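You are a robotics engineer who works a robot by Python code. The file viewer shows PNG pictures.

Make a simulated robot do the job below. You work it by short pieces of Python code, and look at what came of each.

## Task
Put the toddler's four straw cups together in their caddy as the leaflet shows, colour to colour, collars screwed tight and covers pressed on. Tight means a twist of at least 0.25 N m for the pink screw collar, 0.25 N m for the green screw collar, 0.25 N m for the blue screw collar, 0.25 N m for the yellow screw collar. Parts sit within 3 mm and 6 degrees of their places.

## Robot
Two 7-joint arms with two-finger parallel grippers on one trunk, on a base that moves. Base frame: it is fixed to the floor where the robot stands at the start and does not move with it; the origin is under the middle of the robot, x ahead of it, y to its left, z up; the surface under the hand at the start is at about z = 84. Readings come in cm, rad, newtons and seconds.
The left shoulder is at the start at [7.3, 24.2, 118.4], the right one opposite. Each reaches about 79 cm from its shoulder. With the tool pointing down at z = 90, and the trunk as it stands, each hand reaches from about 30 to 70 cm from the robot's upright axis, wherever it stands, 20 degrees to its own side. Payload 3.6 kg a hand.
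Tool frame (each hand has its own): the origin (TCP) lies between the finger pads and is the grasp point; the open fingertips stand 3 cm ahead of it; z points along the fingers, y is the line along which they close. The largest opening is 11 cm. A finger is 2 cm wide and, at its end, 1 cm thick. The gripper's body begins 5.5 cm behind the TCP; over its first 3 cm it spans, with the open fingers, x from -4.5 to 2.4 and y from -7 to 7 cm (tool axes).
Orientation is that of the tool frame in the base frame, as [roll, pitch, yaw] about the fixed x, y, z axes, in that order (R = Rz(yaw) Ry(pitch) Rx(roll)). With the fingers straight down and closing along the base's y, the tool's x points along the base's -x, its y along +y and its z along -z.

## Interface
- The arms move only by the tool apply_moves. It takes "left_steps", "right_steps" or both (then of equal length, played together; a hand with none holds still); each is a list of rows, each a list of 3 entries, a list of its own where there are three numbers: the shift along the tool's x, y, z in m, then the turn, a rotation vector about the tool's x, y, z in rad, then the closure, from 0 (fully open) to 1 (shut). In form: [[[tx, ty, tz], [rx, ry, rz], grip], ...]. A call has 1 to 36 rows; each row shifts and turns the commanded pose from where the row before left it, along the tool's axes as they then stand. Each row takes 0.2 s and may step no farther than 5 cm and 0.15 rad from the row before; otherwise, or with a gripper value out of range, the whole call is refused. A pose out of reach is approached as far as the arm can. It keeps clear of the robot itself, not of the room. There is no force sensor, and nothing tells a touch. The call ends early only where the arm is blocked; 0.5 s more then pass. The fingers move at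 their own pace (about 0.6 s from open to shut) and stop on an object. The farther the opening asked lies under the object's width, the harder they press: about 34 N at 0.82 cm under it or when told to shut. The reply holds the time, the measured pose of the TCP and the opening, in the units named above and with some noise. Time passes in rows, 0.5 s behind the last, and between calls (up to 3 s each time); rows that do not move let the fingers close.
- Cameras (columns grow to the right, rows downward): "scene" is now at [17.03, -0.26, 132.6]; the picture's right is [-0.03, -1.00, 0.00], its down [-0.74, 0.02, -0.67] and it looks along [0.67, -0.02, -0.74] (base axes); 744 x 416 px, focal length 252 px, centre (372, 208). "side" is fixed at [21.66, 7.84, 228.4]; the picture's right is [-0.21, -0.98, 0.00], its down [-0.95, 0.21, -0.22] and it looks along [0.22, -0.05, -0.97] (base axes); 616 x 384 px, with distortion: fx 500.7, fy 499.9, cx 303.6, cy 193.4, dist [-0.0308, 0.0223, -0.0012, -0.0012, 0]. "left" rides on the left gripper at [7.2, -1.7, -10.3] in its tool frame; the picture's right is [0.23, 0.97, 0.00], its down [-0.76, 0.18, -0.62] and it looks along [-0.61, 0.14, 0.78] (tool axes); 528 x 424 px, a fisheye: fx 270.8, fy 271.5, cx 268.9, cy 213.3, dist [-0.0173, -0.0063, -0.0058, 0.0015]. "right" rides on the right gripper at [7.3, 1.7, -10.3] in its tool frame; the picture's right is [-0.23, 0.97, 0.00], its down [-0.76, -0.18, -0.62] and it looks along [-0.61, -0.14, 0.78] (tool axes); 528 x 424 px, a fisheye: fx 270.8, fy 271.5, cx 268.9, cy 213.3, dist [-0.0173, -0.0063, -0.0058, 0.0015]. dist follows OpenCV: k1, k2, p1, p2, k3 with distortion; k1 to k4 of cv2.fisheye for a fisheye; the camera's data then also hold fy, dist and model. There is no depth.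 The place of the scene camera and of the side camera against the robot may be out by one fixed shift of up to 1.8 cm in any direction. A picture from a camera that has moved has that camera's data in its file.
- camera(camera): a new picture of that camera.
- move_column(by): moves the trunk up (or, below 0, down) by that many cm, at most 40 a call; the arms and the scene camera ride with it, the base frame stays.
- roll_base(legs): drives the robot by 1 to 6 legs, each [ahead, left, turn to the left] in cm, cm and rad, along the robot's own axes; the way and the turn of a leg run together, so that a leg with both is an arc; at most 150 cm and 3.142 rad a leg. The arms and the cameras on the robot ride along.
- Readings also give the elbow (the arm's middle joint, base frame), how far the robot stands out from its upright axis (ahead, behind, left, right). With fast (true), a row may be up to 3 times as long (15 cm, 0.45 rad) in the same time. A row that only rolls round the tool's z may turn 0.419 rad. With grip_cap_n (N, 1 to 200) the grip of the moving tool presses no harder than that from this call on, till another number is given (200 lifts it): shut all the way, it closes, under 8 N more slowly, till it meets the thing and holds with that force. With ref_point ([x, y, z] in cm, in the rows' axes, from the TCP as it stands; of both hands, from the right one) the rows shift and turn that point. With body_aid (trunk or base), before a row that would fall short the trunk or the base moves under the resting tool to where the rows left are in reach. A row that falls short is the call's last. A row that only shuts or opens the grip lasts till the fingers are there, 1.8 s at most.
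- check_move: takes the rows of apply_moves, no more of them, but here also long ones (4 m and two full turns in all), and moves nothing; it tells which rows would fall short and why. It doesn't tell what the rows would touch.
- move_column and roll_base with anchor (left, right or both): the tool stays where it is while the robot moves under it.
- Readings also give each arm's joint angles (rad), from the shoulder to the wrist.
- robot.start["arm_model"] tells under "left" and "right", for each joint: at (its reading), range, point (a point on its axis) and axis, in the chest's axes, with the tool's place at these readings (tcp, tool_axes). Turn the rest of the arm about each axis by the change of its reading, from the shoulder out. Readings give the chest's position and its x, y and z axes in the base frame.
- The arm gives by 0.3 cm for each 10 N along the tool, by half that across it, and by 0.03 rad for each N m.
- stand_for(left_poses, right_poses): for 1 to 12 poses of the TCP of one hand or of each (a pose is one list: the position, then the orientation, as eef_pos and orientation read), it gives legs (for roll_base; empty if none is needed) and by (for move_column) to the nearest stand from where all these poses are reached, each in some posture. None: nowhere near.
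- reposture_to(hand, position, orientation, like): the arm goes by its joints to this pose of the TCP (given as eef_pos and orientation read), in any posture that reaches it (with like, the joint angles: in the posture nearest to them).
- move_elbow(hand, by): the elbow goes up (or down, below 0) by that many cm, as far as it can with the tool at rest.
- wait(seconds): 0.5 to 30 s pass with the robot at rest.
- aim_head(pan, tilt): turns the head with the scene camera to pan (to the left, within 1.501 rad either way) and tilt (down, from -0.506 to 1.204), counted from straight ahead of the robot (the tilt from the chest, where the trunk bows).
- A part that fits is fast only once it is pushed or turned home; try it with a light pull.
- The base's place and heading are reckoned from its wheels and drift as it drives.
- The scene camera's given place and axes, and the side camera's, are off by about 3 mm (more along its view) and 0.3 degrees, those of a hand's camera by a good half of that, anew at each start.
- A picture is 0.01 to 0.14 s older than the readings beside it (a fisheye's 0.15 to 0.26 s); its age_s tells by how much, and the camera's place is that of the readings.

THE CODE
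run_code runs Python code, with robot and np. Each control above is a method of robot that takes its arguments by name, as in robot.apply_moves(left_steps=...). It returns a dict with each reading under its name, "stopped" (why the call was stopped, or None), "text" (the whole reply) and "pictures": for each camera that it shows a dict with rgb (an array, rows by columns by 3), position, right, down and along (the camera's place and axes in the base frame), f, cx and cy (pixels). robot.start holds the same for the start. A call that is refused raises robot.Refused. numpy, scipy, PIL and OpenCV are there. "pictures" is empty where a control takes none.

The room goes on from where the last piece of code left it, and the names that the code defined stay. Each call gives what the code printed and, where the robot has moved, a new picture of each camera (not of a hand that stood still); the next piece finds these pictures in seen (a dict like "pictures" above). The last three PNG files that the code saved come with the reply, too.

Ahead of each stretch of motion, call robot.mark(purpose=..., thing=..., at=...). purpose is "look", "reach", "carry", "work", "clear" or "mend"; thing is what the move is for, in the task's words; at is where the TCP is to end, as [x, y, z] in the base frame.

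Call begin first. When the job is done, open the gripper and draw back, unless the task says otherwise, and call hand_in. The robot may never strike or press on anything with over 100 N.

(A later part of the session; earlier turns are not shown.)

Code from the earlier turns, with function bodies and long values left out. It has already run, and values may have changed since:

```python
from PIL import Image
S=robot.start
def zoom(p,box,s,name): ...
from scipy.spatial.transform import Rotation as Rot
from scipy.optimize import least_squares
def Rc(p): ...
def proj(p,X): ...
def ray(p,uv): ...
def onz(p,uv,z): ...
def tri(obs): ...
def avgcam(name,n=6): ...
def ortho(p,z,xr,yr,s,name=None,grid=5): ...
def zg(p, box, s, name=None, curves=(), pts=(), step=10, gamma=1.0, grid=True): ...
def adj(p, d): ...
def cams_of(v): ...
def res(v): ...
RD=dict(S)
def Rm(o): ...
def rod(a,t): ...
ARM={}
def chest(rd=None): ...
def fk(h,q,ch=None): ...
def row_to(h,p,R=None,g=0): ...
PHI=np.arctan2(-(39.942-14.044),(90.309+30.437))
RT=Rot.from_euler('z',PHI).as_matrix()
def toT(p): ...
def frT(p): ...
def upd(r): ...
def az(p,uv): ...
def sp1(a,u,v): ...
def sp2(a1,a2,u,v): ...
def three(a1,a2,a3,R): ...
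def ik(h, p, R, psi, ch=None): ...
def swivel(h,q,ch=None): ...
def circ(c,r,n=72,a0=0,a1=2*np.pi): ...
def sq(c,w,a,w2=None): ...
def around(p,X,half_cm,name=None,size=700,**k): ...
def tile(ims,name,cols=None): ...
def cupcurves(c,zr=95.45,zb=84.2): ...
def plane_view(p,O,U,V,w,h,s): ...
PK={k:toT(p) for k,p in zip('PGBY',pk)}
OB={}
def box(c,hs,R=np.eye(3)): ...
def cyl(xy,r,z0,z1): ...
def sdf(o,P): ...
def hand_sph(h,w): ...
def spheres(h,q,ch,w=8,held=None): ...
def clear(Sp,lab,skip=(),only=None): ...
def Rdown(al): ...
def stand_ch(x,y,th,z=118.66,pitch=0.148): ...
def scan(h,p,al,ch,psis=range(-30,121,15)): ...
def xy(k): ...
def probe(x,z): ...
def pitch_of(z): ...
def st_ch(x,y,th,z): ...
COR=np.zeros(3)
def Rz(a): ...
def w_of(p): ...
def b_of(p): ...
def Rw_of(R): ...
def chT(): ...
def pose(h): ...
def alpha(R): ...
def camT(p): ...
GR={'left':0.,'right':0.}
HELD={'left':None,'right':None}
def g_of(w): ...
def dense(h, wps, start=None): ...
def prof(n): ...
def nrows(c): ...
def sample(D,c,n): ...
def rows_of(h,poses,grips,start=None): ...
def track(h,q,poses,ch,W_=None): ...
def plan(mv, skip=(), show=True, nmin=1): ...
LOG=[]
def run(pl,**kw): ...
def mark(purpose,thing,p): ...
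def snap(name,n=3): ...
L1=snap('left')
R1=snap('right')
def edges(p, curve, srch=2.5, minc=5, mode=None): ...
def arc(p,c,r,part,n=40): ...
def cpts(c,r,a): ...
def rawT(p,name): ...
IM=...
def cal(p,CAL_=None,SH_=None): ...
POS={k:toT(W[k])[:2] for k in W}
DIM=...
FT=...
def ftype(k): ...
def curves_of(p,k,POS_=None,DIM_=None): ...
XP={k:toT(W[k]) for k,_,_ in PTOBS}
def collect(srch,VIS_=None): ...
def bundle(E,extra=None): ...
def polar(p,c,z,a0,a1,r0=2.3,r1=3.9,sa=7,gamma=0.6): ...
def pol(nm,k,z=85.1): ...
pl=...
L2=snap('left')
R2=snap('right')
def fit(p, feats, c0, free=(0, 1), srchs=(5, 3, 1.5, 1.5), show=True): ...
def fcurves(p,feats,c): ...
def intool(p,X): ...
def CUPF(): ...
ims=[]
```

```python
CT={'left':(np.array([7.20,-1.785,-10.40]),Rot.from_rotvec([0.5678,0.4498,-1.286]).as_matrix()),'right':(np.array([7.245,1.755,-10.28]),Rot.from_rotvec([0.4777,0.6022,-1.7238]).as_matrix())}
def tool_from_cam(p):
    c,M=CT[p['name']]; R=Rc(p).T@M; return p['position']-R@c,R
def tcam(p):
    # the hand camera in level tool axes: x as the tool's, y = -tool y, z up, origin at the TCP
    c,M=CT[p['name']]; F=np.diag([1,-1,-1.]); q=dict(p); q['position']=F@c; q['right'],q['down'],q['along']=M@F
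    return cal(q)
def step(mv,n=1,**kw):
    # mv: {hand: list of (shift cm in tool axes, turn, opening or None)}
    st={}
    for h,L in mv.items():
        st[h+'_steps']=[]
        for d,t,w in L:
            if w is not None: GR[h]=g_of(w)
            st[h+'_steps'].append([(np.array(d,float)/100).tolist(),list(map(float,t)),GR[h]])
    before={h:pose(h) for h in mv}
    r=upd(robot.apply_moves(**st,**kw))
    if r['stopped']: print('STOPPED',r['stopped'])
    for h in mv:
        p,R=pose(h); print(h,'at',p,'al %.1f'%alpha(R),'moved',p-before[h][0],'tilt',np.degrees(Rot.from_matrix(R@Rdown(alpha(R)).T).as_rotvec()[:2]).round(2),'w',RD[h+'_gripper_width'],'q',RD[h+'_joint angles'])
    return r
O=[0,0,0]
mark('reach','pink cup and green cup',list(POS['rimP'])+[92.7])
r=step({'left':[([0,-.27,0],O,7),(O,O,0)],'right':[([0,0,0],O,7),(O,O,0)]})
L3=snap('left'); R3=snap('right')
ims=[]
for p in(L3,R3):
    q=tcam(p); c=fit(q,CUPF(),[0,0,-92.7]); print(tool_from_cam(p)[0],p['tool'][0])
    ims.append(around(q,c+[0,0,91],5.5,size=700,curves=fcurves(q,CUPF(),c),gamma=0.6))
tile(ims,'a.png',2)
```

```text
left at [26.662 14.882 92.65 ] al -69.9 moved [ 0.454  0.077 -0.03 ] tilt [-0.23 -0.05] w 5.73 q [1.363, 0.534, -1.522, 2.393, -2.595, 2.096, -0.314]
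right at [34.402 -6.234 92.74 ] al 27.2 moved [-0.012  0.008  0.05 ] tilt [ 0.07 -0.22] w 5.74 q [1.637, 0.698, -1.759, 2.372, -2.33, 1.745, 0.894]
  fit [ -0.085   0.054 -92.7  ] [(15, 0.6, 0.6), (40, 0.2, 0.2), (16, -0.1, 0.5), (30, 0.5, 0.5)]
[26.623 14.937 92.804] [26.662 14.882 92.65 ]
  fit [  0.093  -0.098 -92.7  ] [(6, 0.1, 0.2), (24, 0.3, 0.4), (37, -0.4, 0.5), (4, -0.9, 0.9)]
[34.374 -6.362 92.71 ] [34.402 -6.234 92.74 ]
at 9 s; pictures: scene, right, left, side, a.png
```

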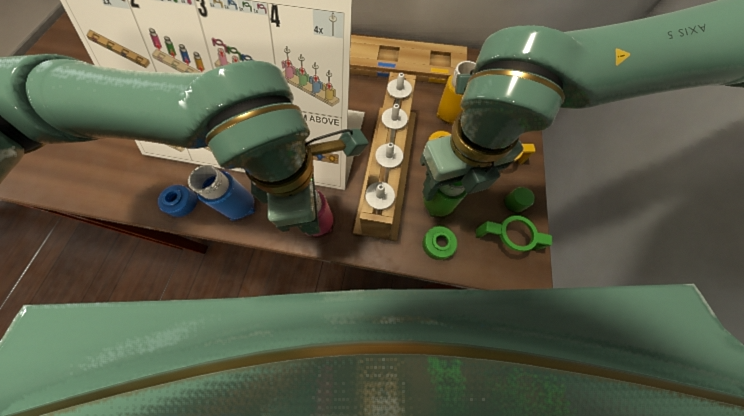

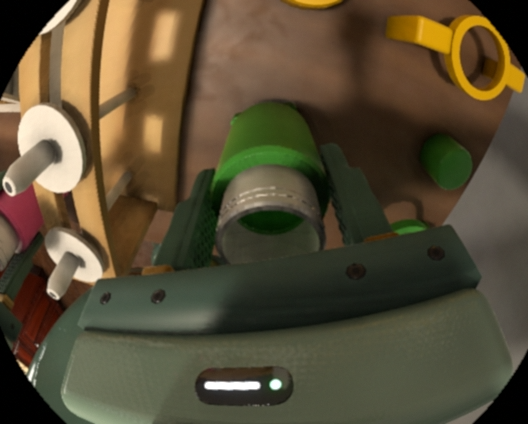

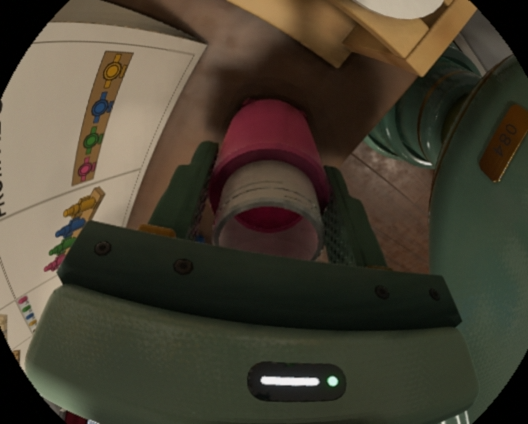

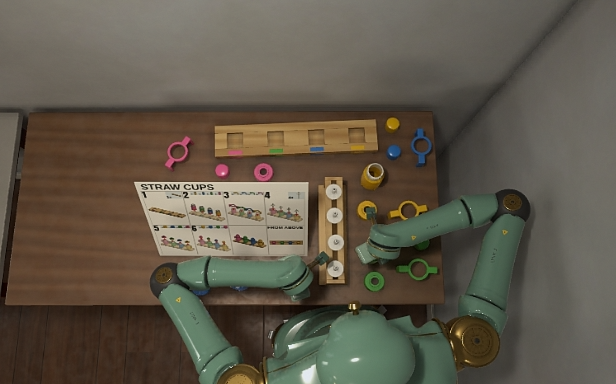

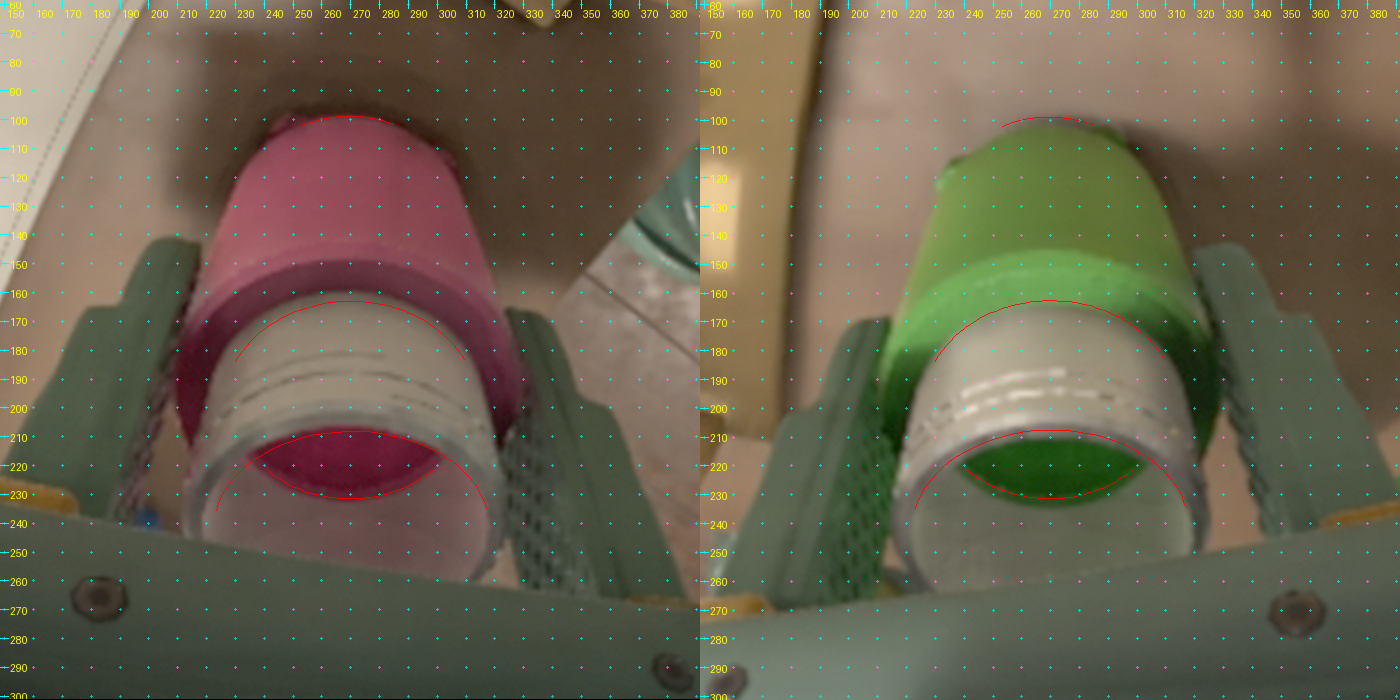

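```python
def cupheld(): return np.array([[0,0,z,2.9] for z in(-0.2,2,4,5.5)]+[[2.1*np.cos(a),2.1*np.sin(a),7.4,1.0] for a in np.arange(8)*np.pi/4])
HELD['left']=cupheld(); HELD['right']=cupheld(); del OB['cupP'],OB['cupG']
ALG={'left':-69.9,'right':27.2}
CMD={h:(tool_from_cam(p)[0]*.5+p['tool'][0]*.5,Rdown(ALG[h])) for h,p in(('left',L3),('right',R3))}
print(CMD['left'][0],CMD['right'][0])
mark('carry','pink cup and green cup',list(POS['rimP'])+[114.7])
up=[([0,0,-d],O,None) for d in(1,2.5,3.5,2,1)]
r=step({'left':up,'right':up})
r=upd(robot.move_column(by=12)); print(r['text'])
```

```text
[26.642 14.909 92.727] [34.388 -6.298 92.725]
left at [ 26.58   14.977 102.78 ] al -69.9 moved [-0.082  0.095 10.13 ] tilt [-0.23 -0.05] w 5.73 q [1.564, 0.489, -1.286, 2.421, -2.33, 2.276, -0.335]
right at [ 34.306  -6.357 102.69 ] al 27.2 moved [-0.096 -0.123  9.95 ] tilt [ 0.02 -0.12] w 5.74 q [1.841, 0.712, -1.56, 2.398, -2.056, 1.904, 0.812]
time_s: 12.8
left_eef_pos: [29.22, 8.93, 114.82]
left_orientation: [3.138, -0.002, -1.432]
left_gripper_width: 5.73
left_joint angles: [1.749, 0.543, -1.546, 2.325, -2.053, 1.901, -0.262]
left_elbow: [32.33, 37.85, 133.41]
right_eef_pos: [32.41, -13.48, 114.62]
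right_orientation: [3.138, -0.007, 0.263]
right_gripper_width: 5.74
right_joint angles: [1.738, 0.709, -1.548, 2.297, -2.089, 1.934, 0.7]
right_elbow: [29.78, -41.9, 132.89]
trunk travel left (down, up): [-42.0, 34.3]
robot x, y, heading: [-0.13, -0.37, -0.005]
stands out: [42.4, 27.8, 43.7, 48.4]
chest position: [2.47, -0.03, 130.28]
chest axes: [[0.9979, 0.0, -0.0647], [0.0, 1.0, 0.0001], [0.0647, -0.0001, 0.9979]]
head pan, tilt: [-0.03, 1.199]
at 13 s; pictures: scene, right, left, side
```

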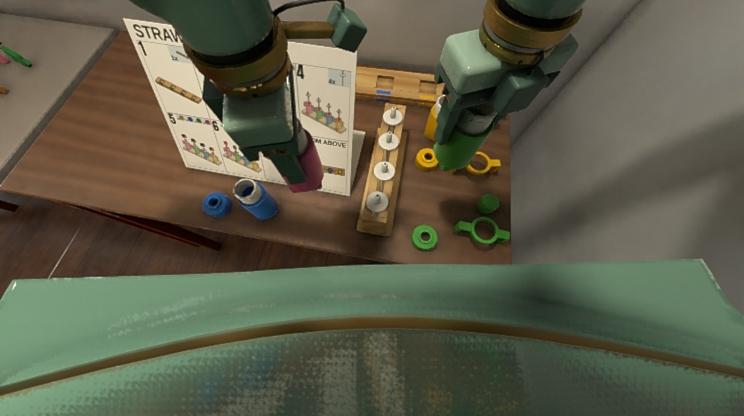

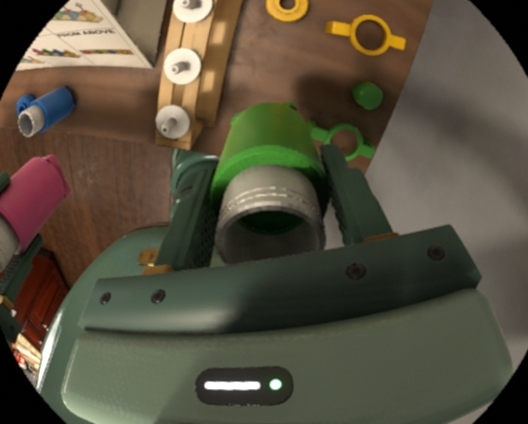

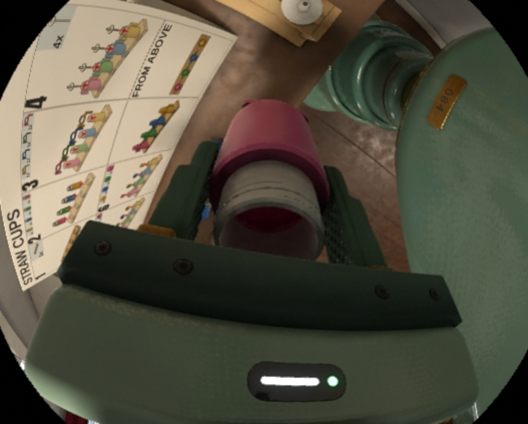

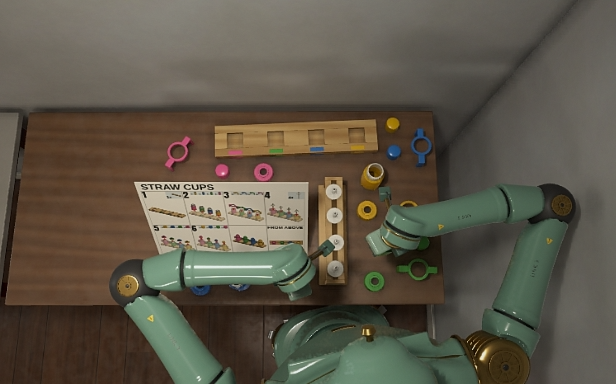

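```python
L4=snap('left',6); R4=snap('right',6)
V=XP['lfBR']-XP['lfTR']; V/=np.linalg.norm(V); U=np.array([0,-1,0.])
im=plane_view(cal(L4),XP['lfTR']-U*43,U,V,44,31,30); Image.fromarray((255*(np.array(im)/255.)**0.8).astype(np.uint8)).save('a.png')
tile([zg(R4,(0,140,90,260),7,gamma=0.6),zg(L4,(290,0,470,160),5.2,gamma=0.5,step=20)],'b.png')
def base():
    x,y,th=RD['robot x, y, heading']; p=w_of([x+0.14,y+0.37,0]); return np.array([p[0],p[1],th+0.005-PHI+COR[2]])
def leg_to(b0,b1):
    dth=b1[2]-b0[2]; d=Rz(-b0[2])[:2,:2]@(np.array(b1[:2])-b0[:2])
    M=np.eye(2) if abs(dth)<1e-6 else np.array([[np.sin(dth),np.cos(dth)-1],[1-np.cos(dth),np.sin(dth)]])/dth
    u=np.linalg.solve(M,d); return [float(u[0]),float(u[1]),float(dth)]
def along_leg(b0,leg,f):
    th=leg[2]*f; M=np.eye(2) if abs(th)<1e-6 else np.array([[np.sin(th),np.cos(th)-1],[1-np.cos(th),np.sin(th)]])/th
    return np.r_[b0[:2]+Rz(b0[2])[:2,:2]@M@np.array(leg[:2])*f,b0[2]+th]
def ch_at(b):
    b0=base(); t,R=chT(); D=Rz(b[2]-b0[2]); return D@(t-[b0[0],b0[1],0])+[b[0],b[1],0],D@R
def drive_plan(stands,qs=None):
    b=base(); legs=[]; tr=[]
    for s in stands:
        b1=np.array([s[0],s[1],np.radians(s[2])]); l=leg_to(b,b1); legs.append(l); tr+=[along_leg(b,l,f) for f in np.linspace(0,1,15)]; b=b1
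    for h in ARM:
        q=(qs or {}).get(h,RD[h+'_joint angles']); cl=[clear(*spheres(h,q,ch_at(t),RD[h+'_gripper_width'],HELD[h])) for t in tr]; i=int(np.argmin([c[0] for c in cl]))
        p,R,_,_=fk(h,q,ch_at(tr[-1])); print(h,cl[i],'at',tr[i][:2],round(np.degrees(tr[i][2])),'| end',cl[-1],p,round(alpha(R)))
    print('most forward',max(t[0] for t in tr).round(1),np.round(legs,3)); return legs
print(base())
legs=drive_plan([(1,13,-3),(2,17,-40)])
```

```text
[0.01  0.002 0.211]
left (8.57, 's1', 'held') at [ 1.845 16.744] -37 | end (8.57, 's1', 'held') [ 30.114   5.129 114.667] -122
right (3.33, 'wallR', 'upper') at [ 1.452 15.936] -29 | end (4.32, 'wallR', 'upper') [ 18.122 -14.113 114.648] -25
most forward 2.0 [[ 2.025 12.916 -0.264]
 [-0.545  4.16  -0.646]]
at 13 s; pictures: a.png, b.png
```

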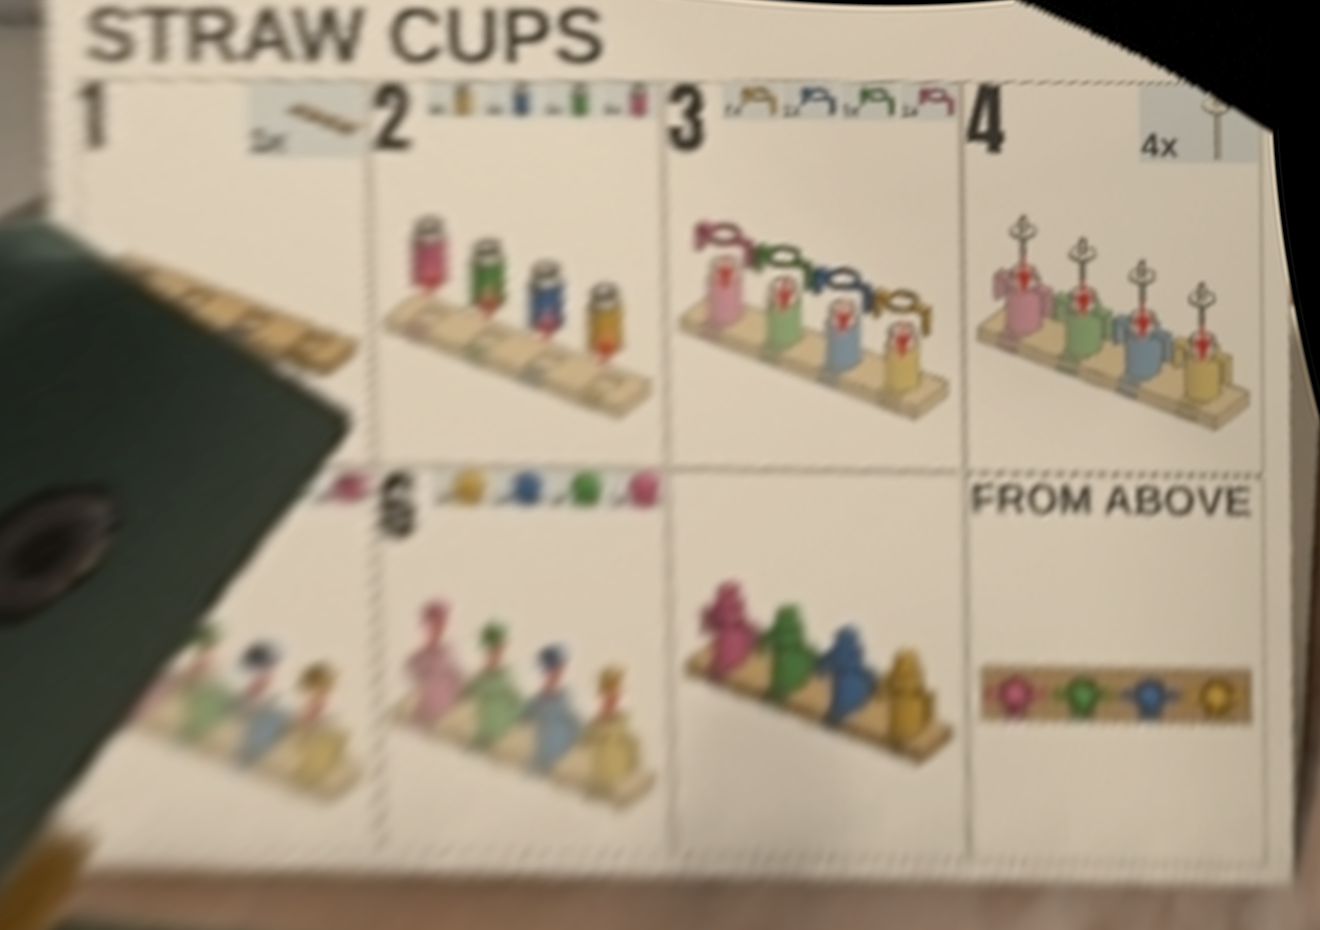

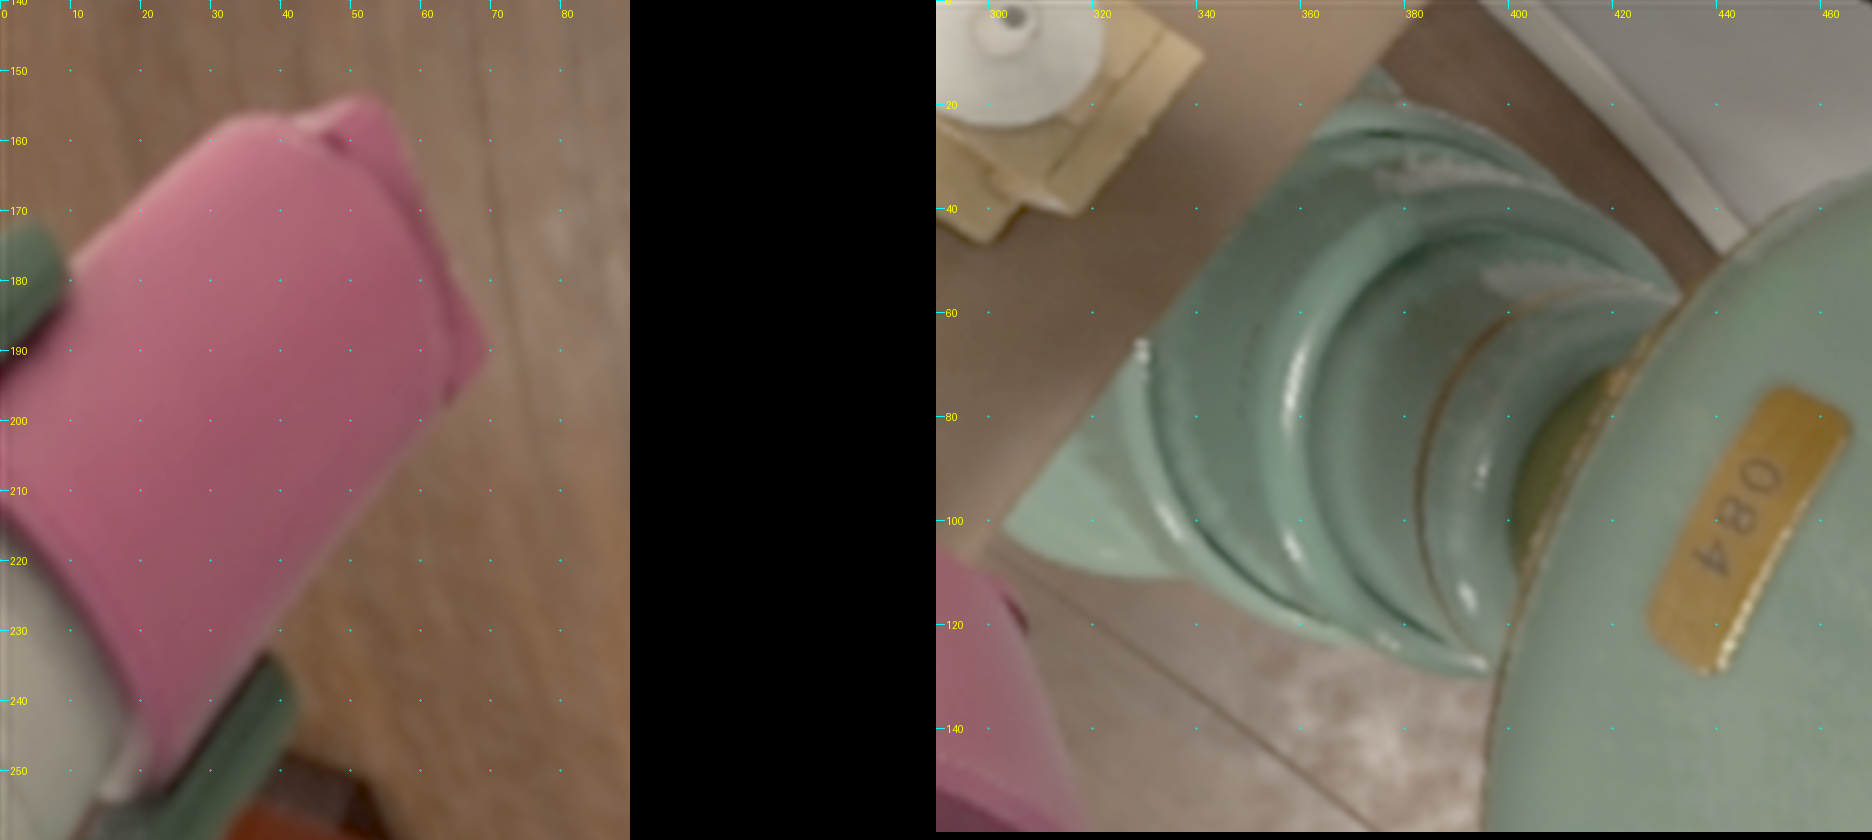

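```python
mark('carry','pink cup',[30.1,5.1,114.7])
r=upd(robot.roll_base(legs=legs)); print(r['text']); print(base(),np.degrees(base()[2]))
for h in ARM: print(h,pose(h)[0],alpha(pose(h)[1]))
```

```text
time_s: 15.9
left_eef_pos: [30.66, -1.01, 114.63]
left_orientation: [-3.142, -0.003, -2.34]
left_gripper_width: 5.73
left_joint angles: [1.747, 0.543, -1.546, 2.325, -2.054, 1.901, -0.262]
left_elbow: [55.15, 14.08, 133.66]
right_eef_pos: [15.02, -17.39, 114.63]
right_orientation: [3.139, -0.01, -0.644]
right_gripper_width: 5.74
right_joint angles: [1.738, 0.709, -1.548, 2.297, -2.089, 1.934, 0.7]
right_elbow: [-9.44, -32.85, 133.05]
trunk travel left (down, up): [-41.7, 34.6]
robot x, y, heading: [5.79, 16.1, -0.907]
stands out: [42.3, 29.5, 43.7, 48.3]
chest position: [6.95, 14.47, 130.35]
chest axes: [[0.6149, -0.7861, -0.0635], [0.7877, 0.6161, -0.0002], [0.0393, -0.0499, 0.998]]
head pan, tilt: [-0.03, 1.199]
[ 2.344 17.347 -0.691] -39.57521291226236
left [ 30.19    5.442 114.63 ] -121.96654385207474
right [ 18.333 -13.853 114.63 ] -24.792901797887133
at 16 s; pictures: scene, right, left, side
```

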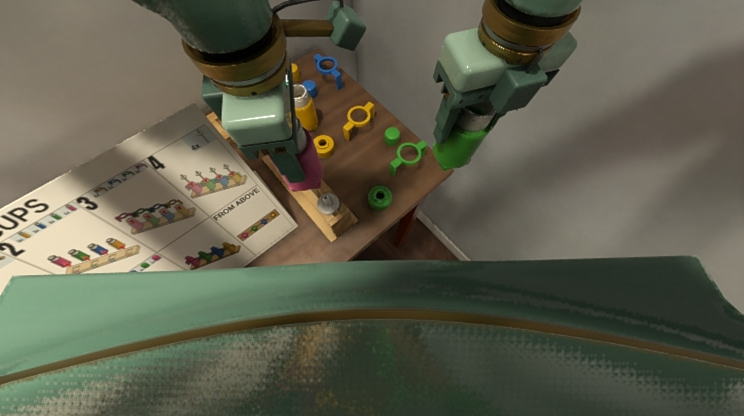

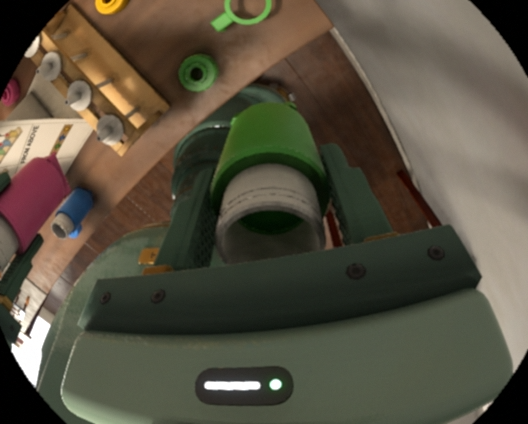

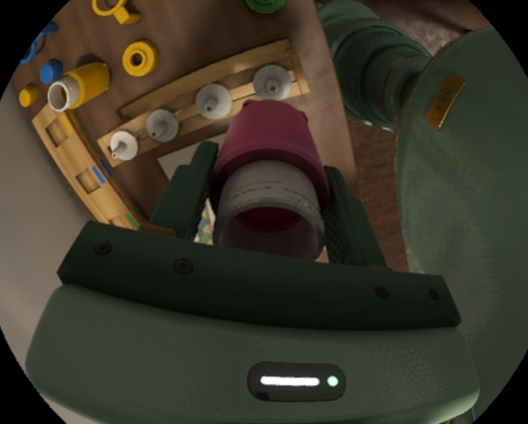

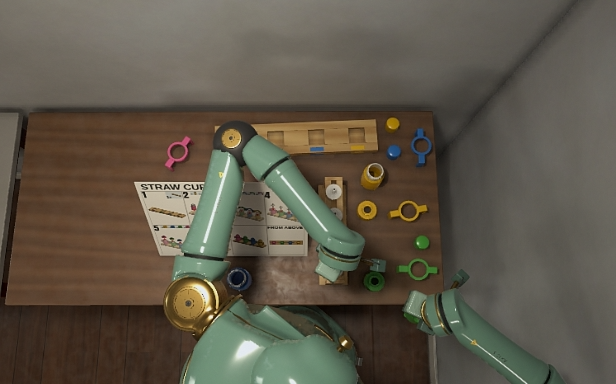

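```python
CH=dict(P=np.array([.7,-.8,.1]),G=np.array([-.5,.85,-.35]),B=np.array([-.8,.05,.75]),Y=np.array([.45,.35,-.8]))
def moved(p,d,piv=(45,10,0)):
    q=dict(p); D=Rz(d[2]); q['position']=D@(p['position']-piv)+piv+[d[0],d[1],0]
    for k in('right','down','along'): q[k]=D@p[k]
    return q
def register(items,srchs=(6,4,2.5,1.5),apply=True):
    global COR
    d=np.zeros(3)
    for s in srchs:
        E=[]
        for p,ks in items:
            pc=cal(p); q=moved(pc,d)
            for k in ks.split():
                for r,z,part in FT[ftype(k)]:
                    c=np.r_[POS[k],DIM[z]]; X=cpts(c,DIM[r],arc(q,c,DIM[r],part)); e,n,g,i=edges(q,X,s)
                    if len(e)>3: E.append((pc,k,X[i],e,n))
        def f(x,parts=False):
            o=[((proj(moved(pc,x),X)-e)*n).sum(1) for pc,k,X,e,n in E]; return o if parts else np.concatenate(o+[[x[2]*200]])
        d=least_squares(f,d,loss='cauchy',f_scale=0.7,x_scale=[1,1,.02]).x
    print('drift',d[:2],'deg %.2f'%np.degrees(d[2]),[(e[1],round(float(np.median(np.abs(o))),1)) for e,o in zip(E,f(d,True))])
    if apply:
        piv=np.array([45,10,0.]); t=Rz(d[2])@(np.r_[COR[:2],0]-piv)+piv+[d[0],d[1],0]; COR=np.array([t[0],t[1],COR[2]+d[2]]); print('COR',COR)
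    return d
L5=snap('left'); R5=snap('right')
d=register([(L5,'d2 d3 d4 colY rimY'),(R5,'colG')])
ims=[]
for p,k in[(L5,'d2'),(L5,'d4'),(L5,'colY'),(R5,'colG')]:
    q=moved(cal(p),d); cs=curves_of(q,k); ims.append(around(q,cs[0].mean(0)*[0,0,1]+np.r_[POS[k],0],4.5,size=370,curves=cs,gamma=0.7,grid=False))
tile(ims,'a.png',4)
OB['caddy']=box([68.3,14.7,85.6],[4.7,24.2,1.3],Rz(np.radians(2.7)))
for k,uv in zip('PGBY',[(234.5,140.3),(275.2,138.5),(316,136.5),(356.2,134.7)]): PK[k]=onz(cal(IM['S0']),np.array(uv),86.9)
print(PK)
pP=PK['P']
pl=plan({'left':dict(w=[([38,11,123],-112,6),([pP[0]-1,pP[1]+4,123],-87.3,10),([pP[0],pP[1]+4,106],-87.3)])})
```

```text
drift [0.057 0.235] deg 0.34 [('d2', 0.5), ('d3', 0.2), ('d4', 0.1), ('colY', 0.1), ('colY', 0.2), ('rimY', 0.1), ('rimY', 0.2), ('rimY', 0.3), ('colG', 0.3), ('colG', 0.5)]
COR [ 0.118 -0.034  0.006]
{'P': array([67.473, 32.505, 86.9  ]), 'G': array([67.972, 20.543, 86.9  ]), 'B': array([68.537,  8.533, 86.9  ]), 'Y': array([69.047, -3.335, 86.9  ])}
  left (7.82, 'wallB', 'fore') row 18 of 18
  left (5.64, 'wallB', 'hand') row 18 of 18
  left (8.24, 'wallB', 'finger') row 18 of 18
  left (4.05, 'leaflet', 'held') row 8 of 18
  left q end [ 1.84   1.485 -1.962  1.536 -2.046  1.658 -1.289] swivel [87, 88, 93, 98, 98, 85, 81] miss 0.00
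  arm to arm 6.4
  check: every row is in reach
at 16 s; pictures: scene, side, a.png
```

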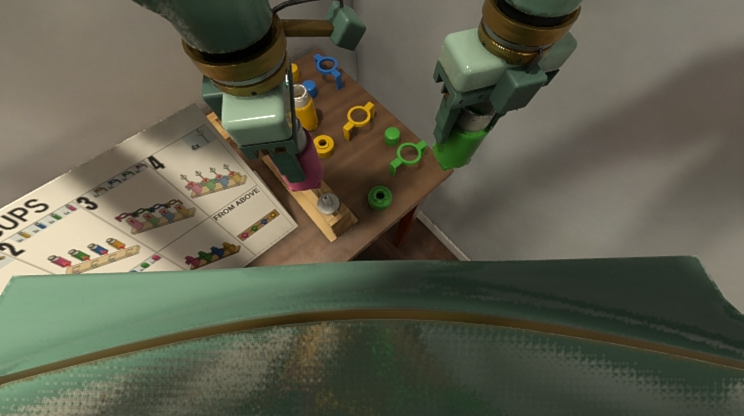

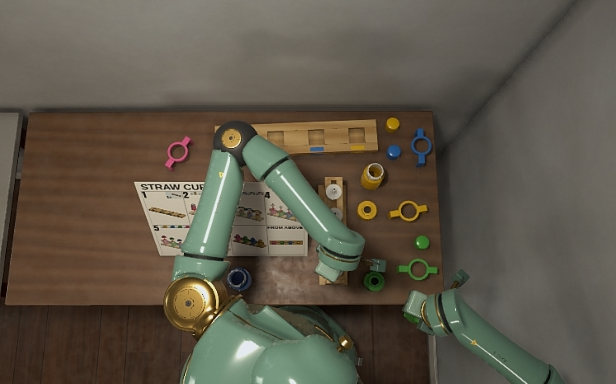

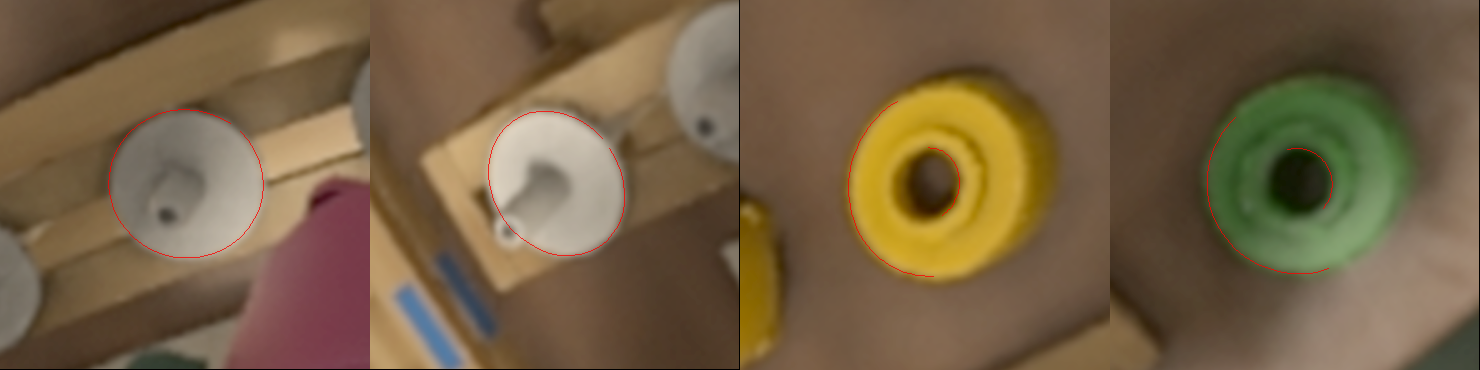

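```python
FUS={}
def pose_read(h): return w_of(RD[h+'_eef_pos']),Rw_of(Rm(RD[h+'_orientation']))
def pose(h):
    key=(RD['time_s'],tuple(COR),tuple(RD[h+'_eef_pos']))
    if FUS.get(h,(None,))[0]!=key:
        p=camT(robot.camera(camera=h)['pictures'][h]); p['name']=h
        a=pose_read(h); b=tool_from_cam(p); c=fk(h,RD[h+'_joint angles'],chT())[:2]; w=[.4,.4,.2]
        FUS[h]=(key,(w[0]*a[0]+w[1]*b[0]+w[2]*c[0],Rot.from_matrix([a[1],b[1],c[1]]).mean(w).as_matrix()))
    return FUS[h][1]
def snap(name,n=3):
    q=camT(avgcam(name,n)); q.pop('all'); q['name']=name
    if name in ARM:
        t,R=pose(name); c,M=CT[name]; q['tool']=(t,R); q['w']=RD[name+'_gripper_width']
        q['position']=t+R@c; q['right'],q['down'],q['along']=M@R.T
    return q
pl=plan({'left':dict(w=[([38,11,123],-112,6),([pP[0]-1,pP[1]+4,123],-87.3,10),([pP[0],pP[1]+4,105],-87.3)])},show=False)
mark('carry','pink cup',[pP[0],pP[1]+4,105])
r=run(pl)
L6=snap('left',4); q=cal(L6)
zg(q,(150,0,390,200),6,'a.png',curves=[sq(PK[k],4.7,np.radians(2.7)) for k in 'PG'],gamma=0.7)
```

```text
left at [ 67.446  36.479 105.167] al -87.5 err [-0.027 -0.025  0.167] [-0.05 -0.12 -0.18] w 5.73 q [1.705, 1.487, -1.843, 1.538, -2.049, 1.635, -1.278] sw 81
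at 21 s; pictures: scene, left, side, a.png
```

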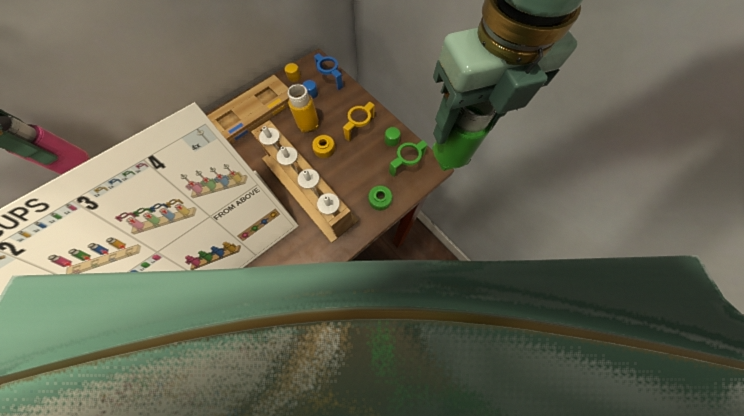

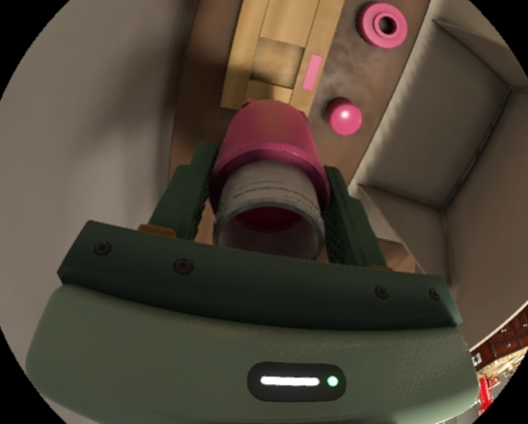

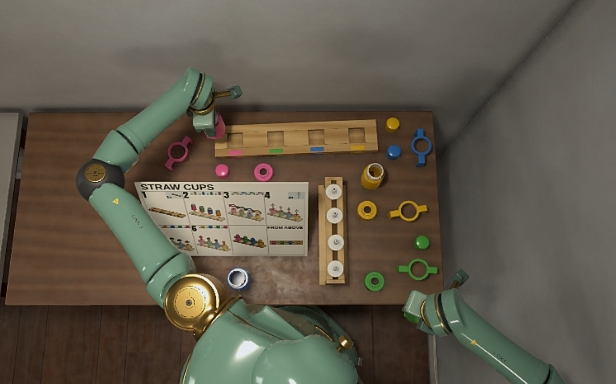

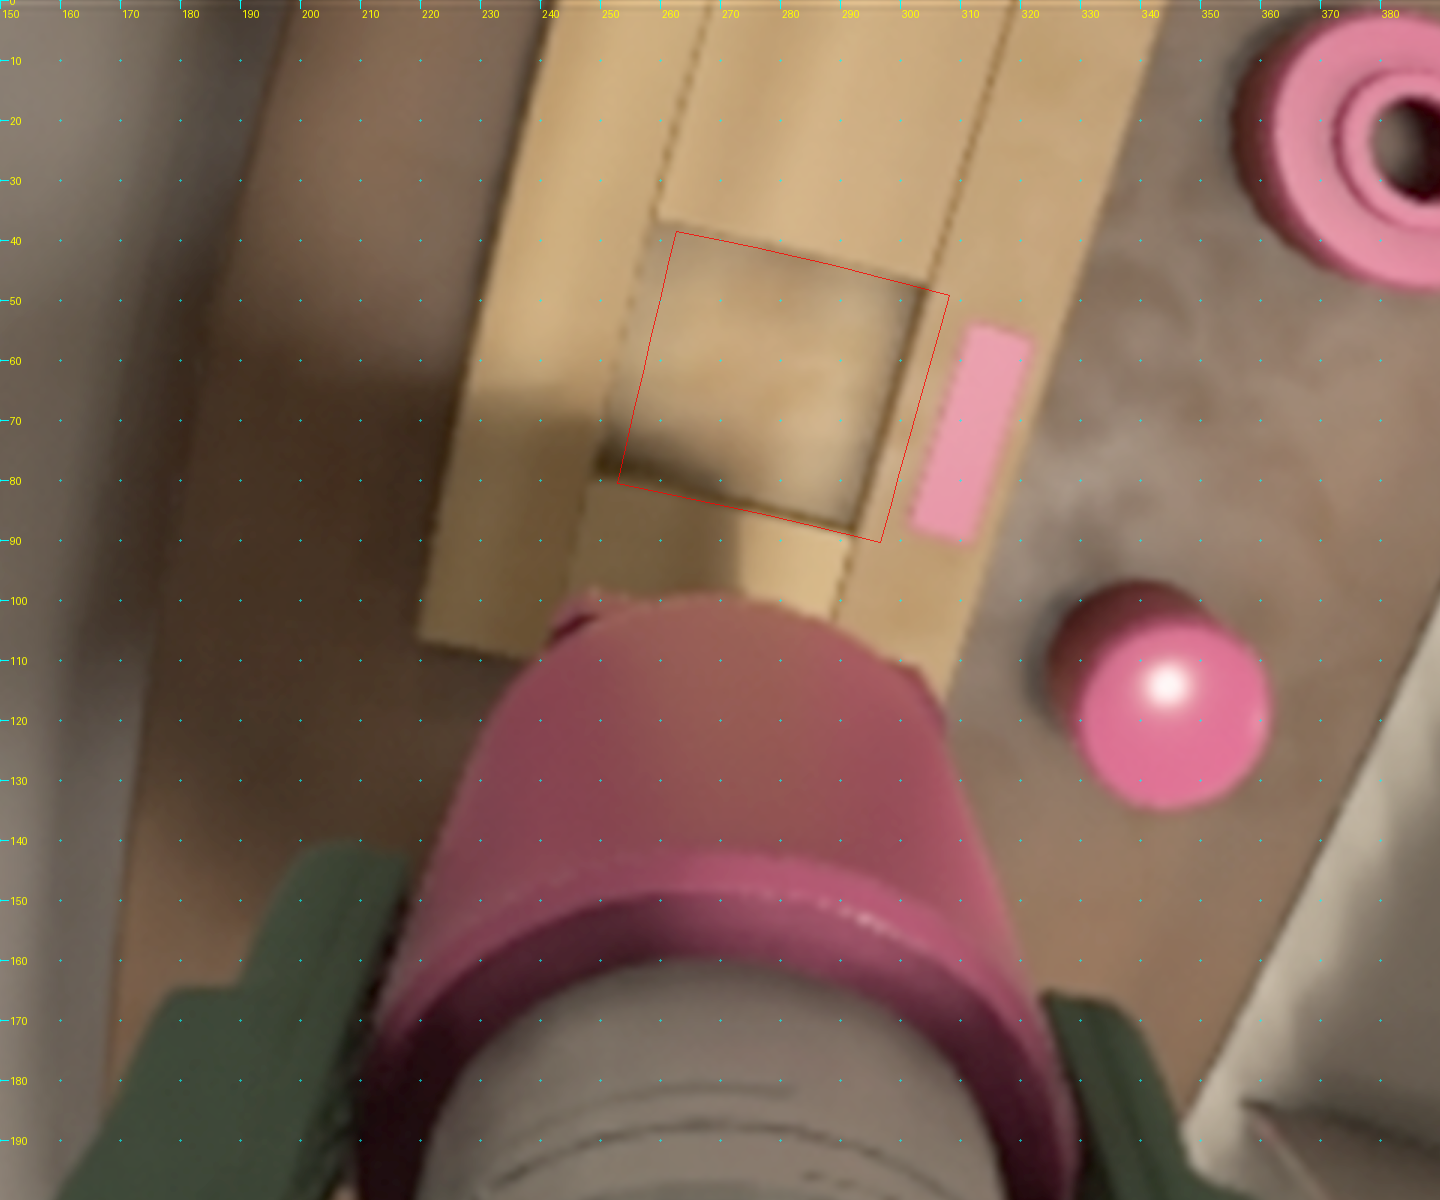

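```python
def sqinfo(q,uvs,z):
    X=onz(q,np.array(uvs,float),z); c=X.mean(0); d=X-c; a=np.degrees(np.arctan2(d[:,1],d[:,0])); e=np.roll(X,-1,0)-X
    print('centre',c,'sides',np.linalg.norm(e,axis=1),'yaw',((np.degrees(np.arctan2(e[:,1],e[:,0]))+45)%90-45).round(1)); return c
c=sqinfo(q,[(259.5,36.3),(305,47.8),(292.7,88.8),(248.3,79.5)],86.9)
for a,b in[((243.5,0),(219.5,106.5)),((344.5,0),(309,110)),((268,0),(245,92)),((318.5,0),(288.5,102))]:
    A,B=onz(q,np.array([a,b],float),86.9); print(A,B,np.degrees(np.arctan2(-(B-A)[0],(B-A)[1])))
def cupfit(p,k,zg_=92.7,show=True):
    q=tcam(p); m=CH[k]
    F=[(2.87,85.3,(-20,20),m),(1.83,DIM['rim_z'],(-35,35),m),(2.08,92.95,(-55,55),-m),(1.83,92.95,(150,210),m)]
    c=fit(q,F,[0,0,-zg_],show=show); return q,F,c
ims=[]
for p,k in[(L6,'P'),(R5,'G')]:
    qq,F,cc=cupfit(p,k); ims+=[around(qq,cc+[0,0,90],5,size=660,curves=fcurves(qq,F,cc),gamma=0.6)]
    ims+=[polar(qq,cc,85.1-92.7,-90,90,sa=3.6)]
tile([ims[0],ims[2],ims[1],ims[3]],'a.png',2)
```

```text
centre [67.898 32.444 86.9  ] sides [4.704 4.702 4.744 4.84 ] yaw [1.4 1.6 3.1 1.2]
[72.88  26.609 86.9  ] [72.524 38.635 86.9  ] 1.6937432568302953
[63.422 23.393 86.9  ] [63.051 36.47  86.9  ] 1.6214796837018037
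[70.567 26.036 86.9  ] [70.207 36.392 86.9  ] 1.9927460198737237
[65.874 24.454 86.9  ] [65.458 36.257 86.9  ] 2.0207064826922405
  fit [ -0.002   0.09  -92.7  ] [(15, -1.0, 1.0), (21, -0.0, 0.2), (17, 0.2, 0.2), None]
  fit [ -0.072  -0.391 -92.7  ] [(7, 0.0, 0.1), None, None, None]
at 21 s; pictures: a.png
```

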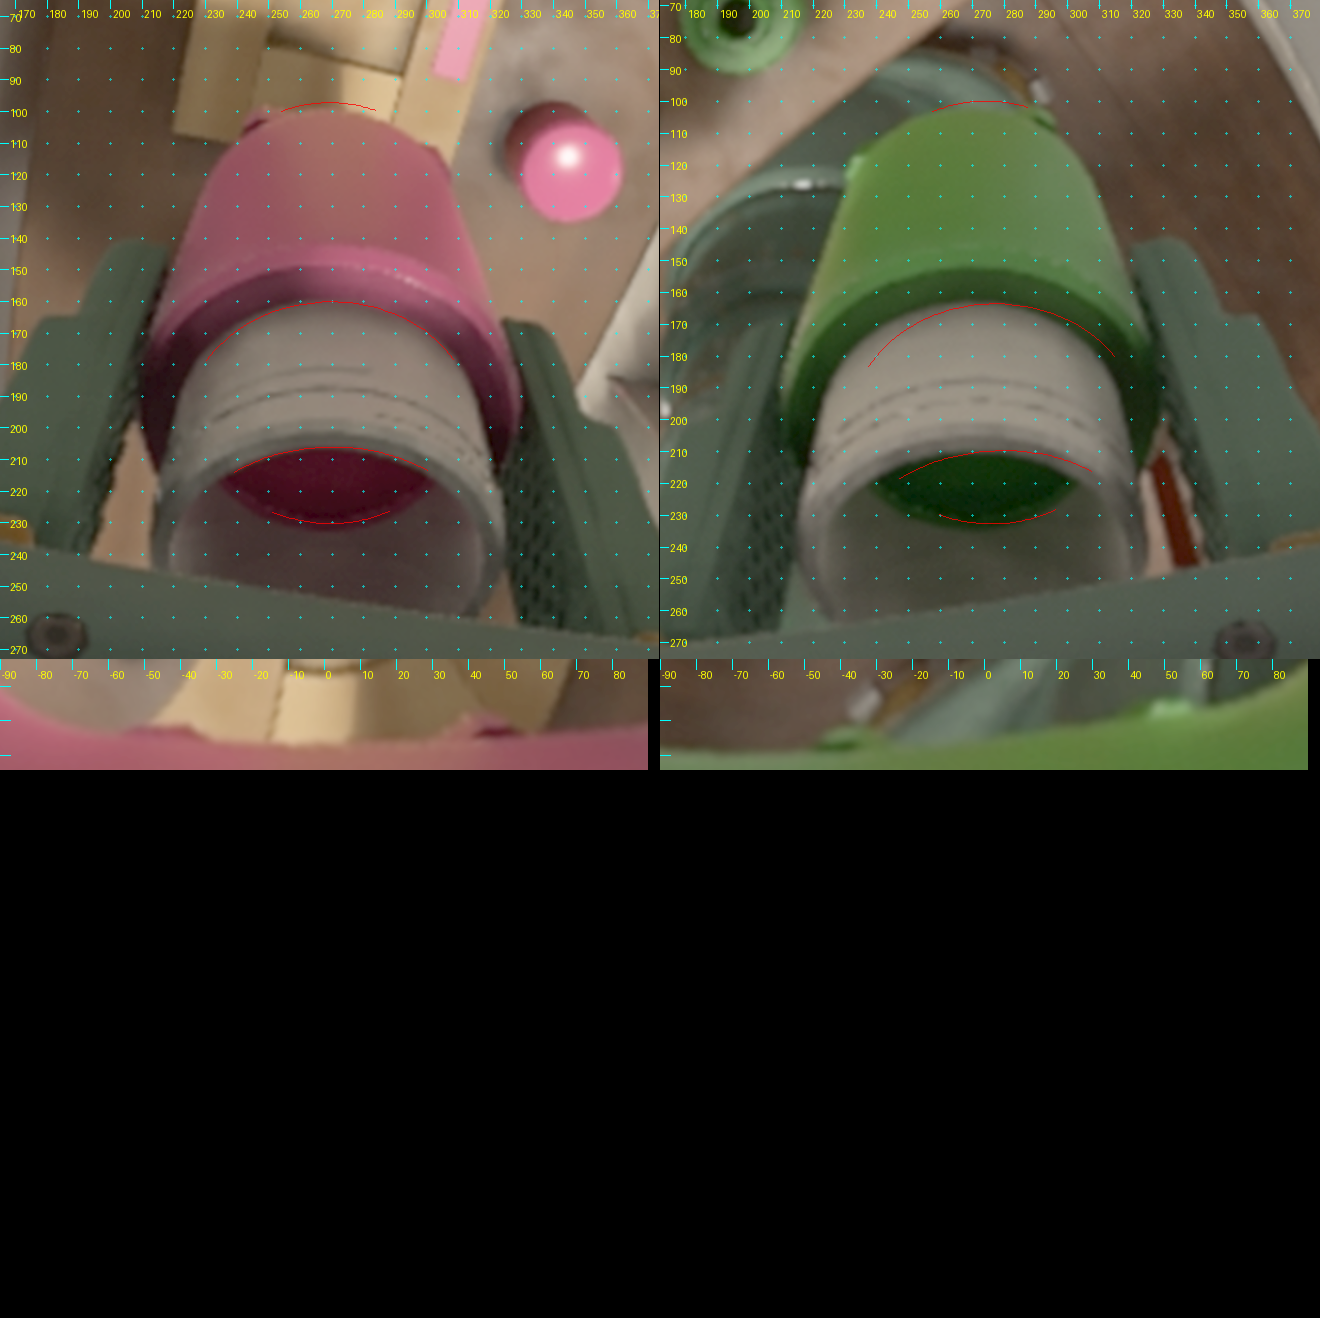

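```python
def foot(p,A,B,z=-8.3):
    q=tcam(p); X=onz(q,np.array([A,B],float),z); m=X.mean(0); e=X[0]-X[1]; w=np.linalg.norm(e); n=np.array([e[1],-e[0],0])/w
    if n[0]<0: n=-n
    c=m-n*w/2; print('foot side %.2f'%w,'centre',c,'yaw %.1f'%np.degrees(np.arctan2(n[1],n[0]))); return c,np.arctan2(n[1],n[0]),w
c6,a6,w6=foot(L6,(248.3,98.2),(303,111.7))
qq=tcam(L6)
def chroma(p,k,lo=None):
    f=p['rgb'].astype(float); x=(f@CH[k])/(f.sum(2)+30)*3; q=dict(p); q.pop('fl',None); q['rgb']=np.repeat(np.clip((x+0.1)*350,0,255)[...,None],3,2).astype(np.uint8); return q
cv=[sq([-.05,.05,-8.3],4.4,0),circ([-.05,.05,-7.3],2.85)]
tile([zg(qq,(225,88,315,135),16,curves=cv,gamma=0.7,step=5),zg(chroma(qq,'P'),(225,88,315,135),16,curves=cv,step=5)],'a.png',1)
```

```text
foot side 3.96 centre [ 0.169  0.144 -8.3  ] yaw -1.4
at 21 s; pictures: a.png
```

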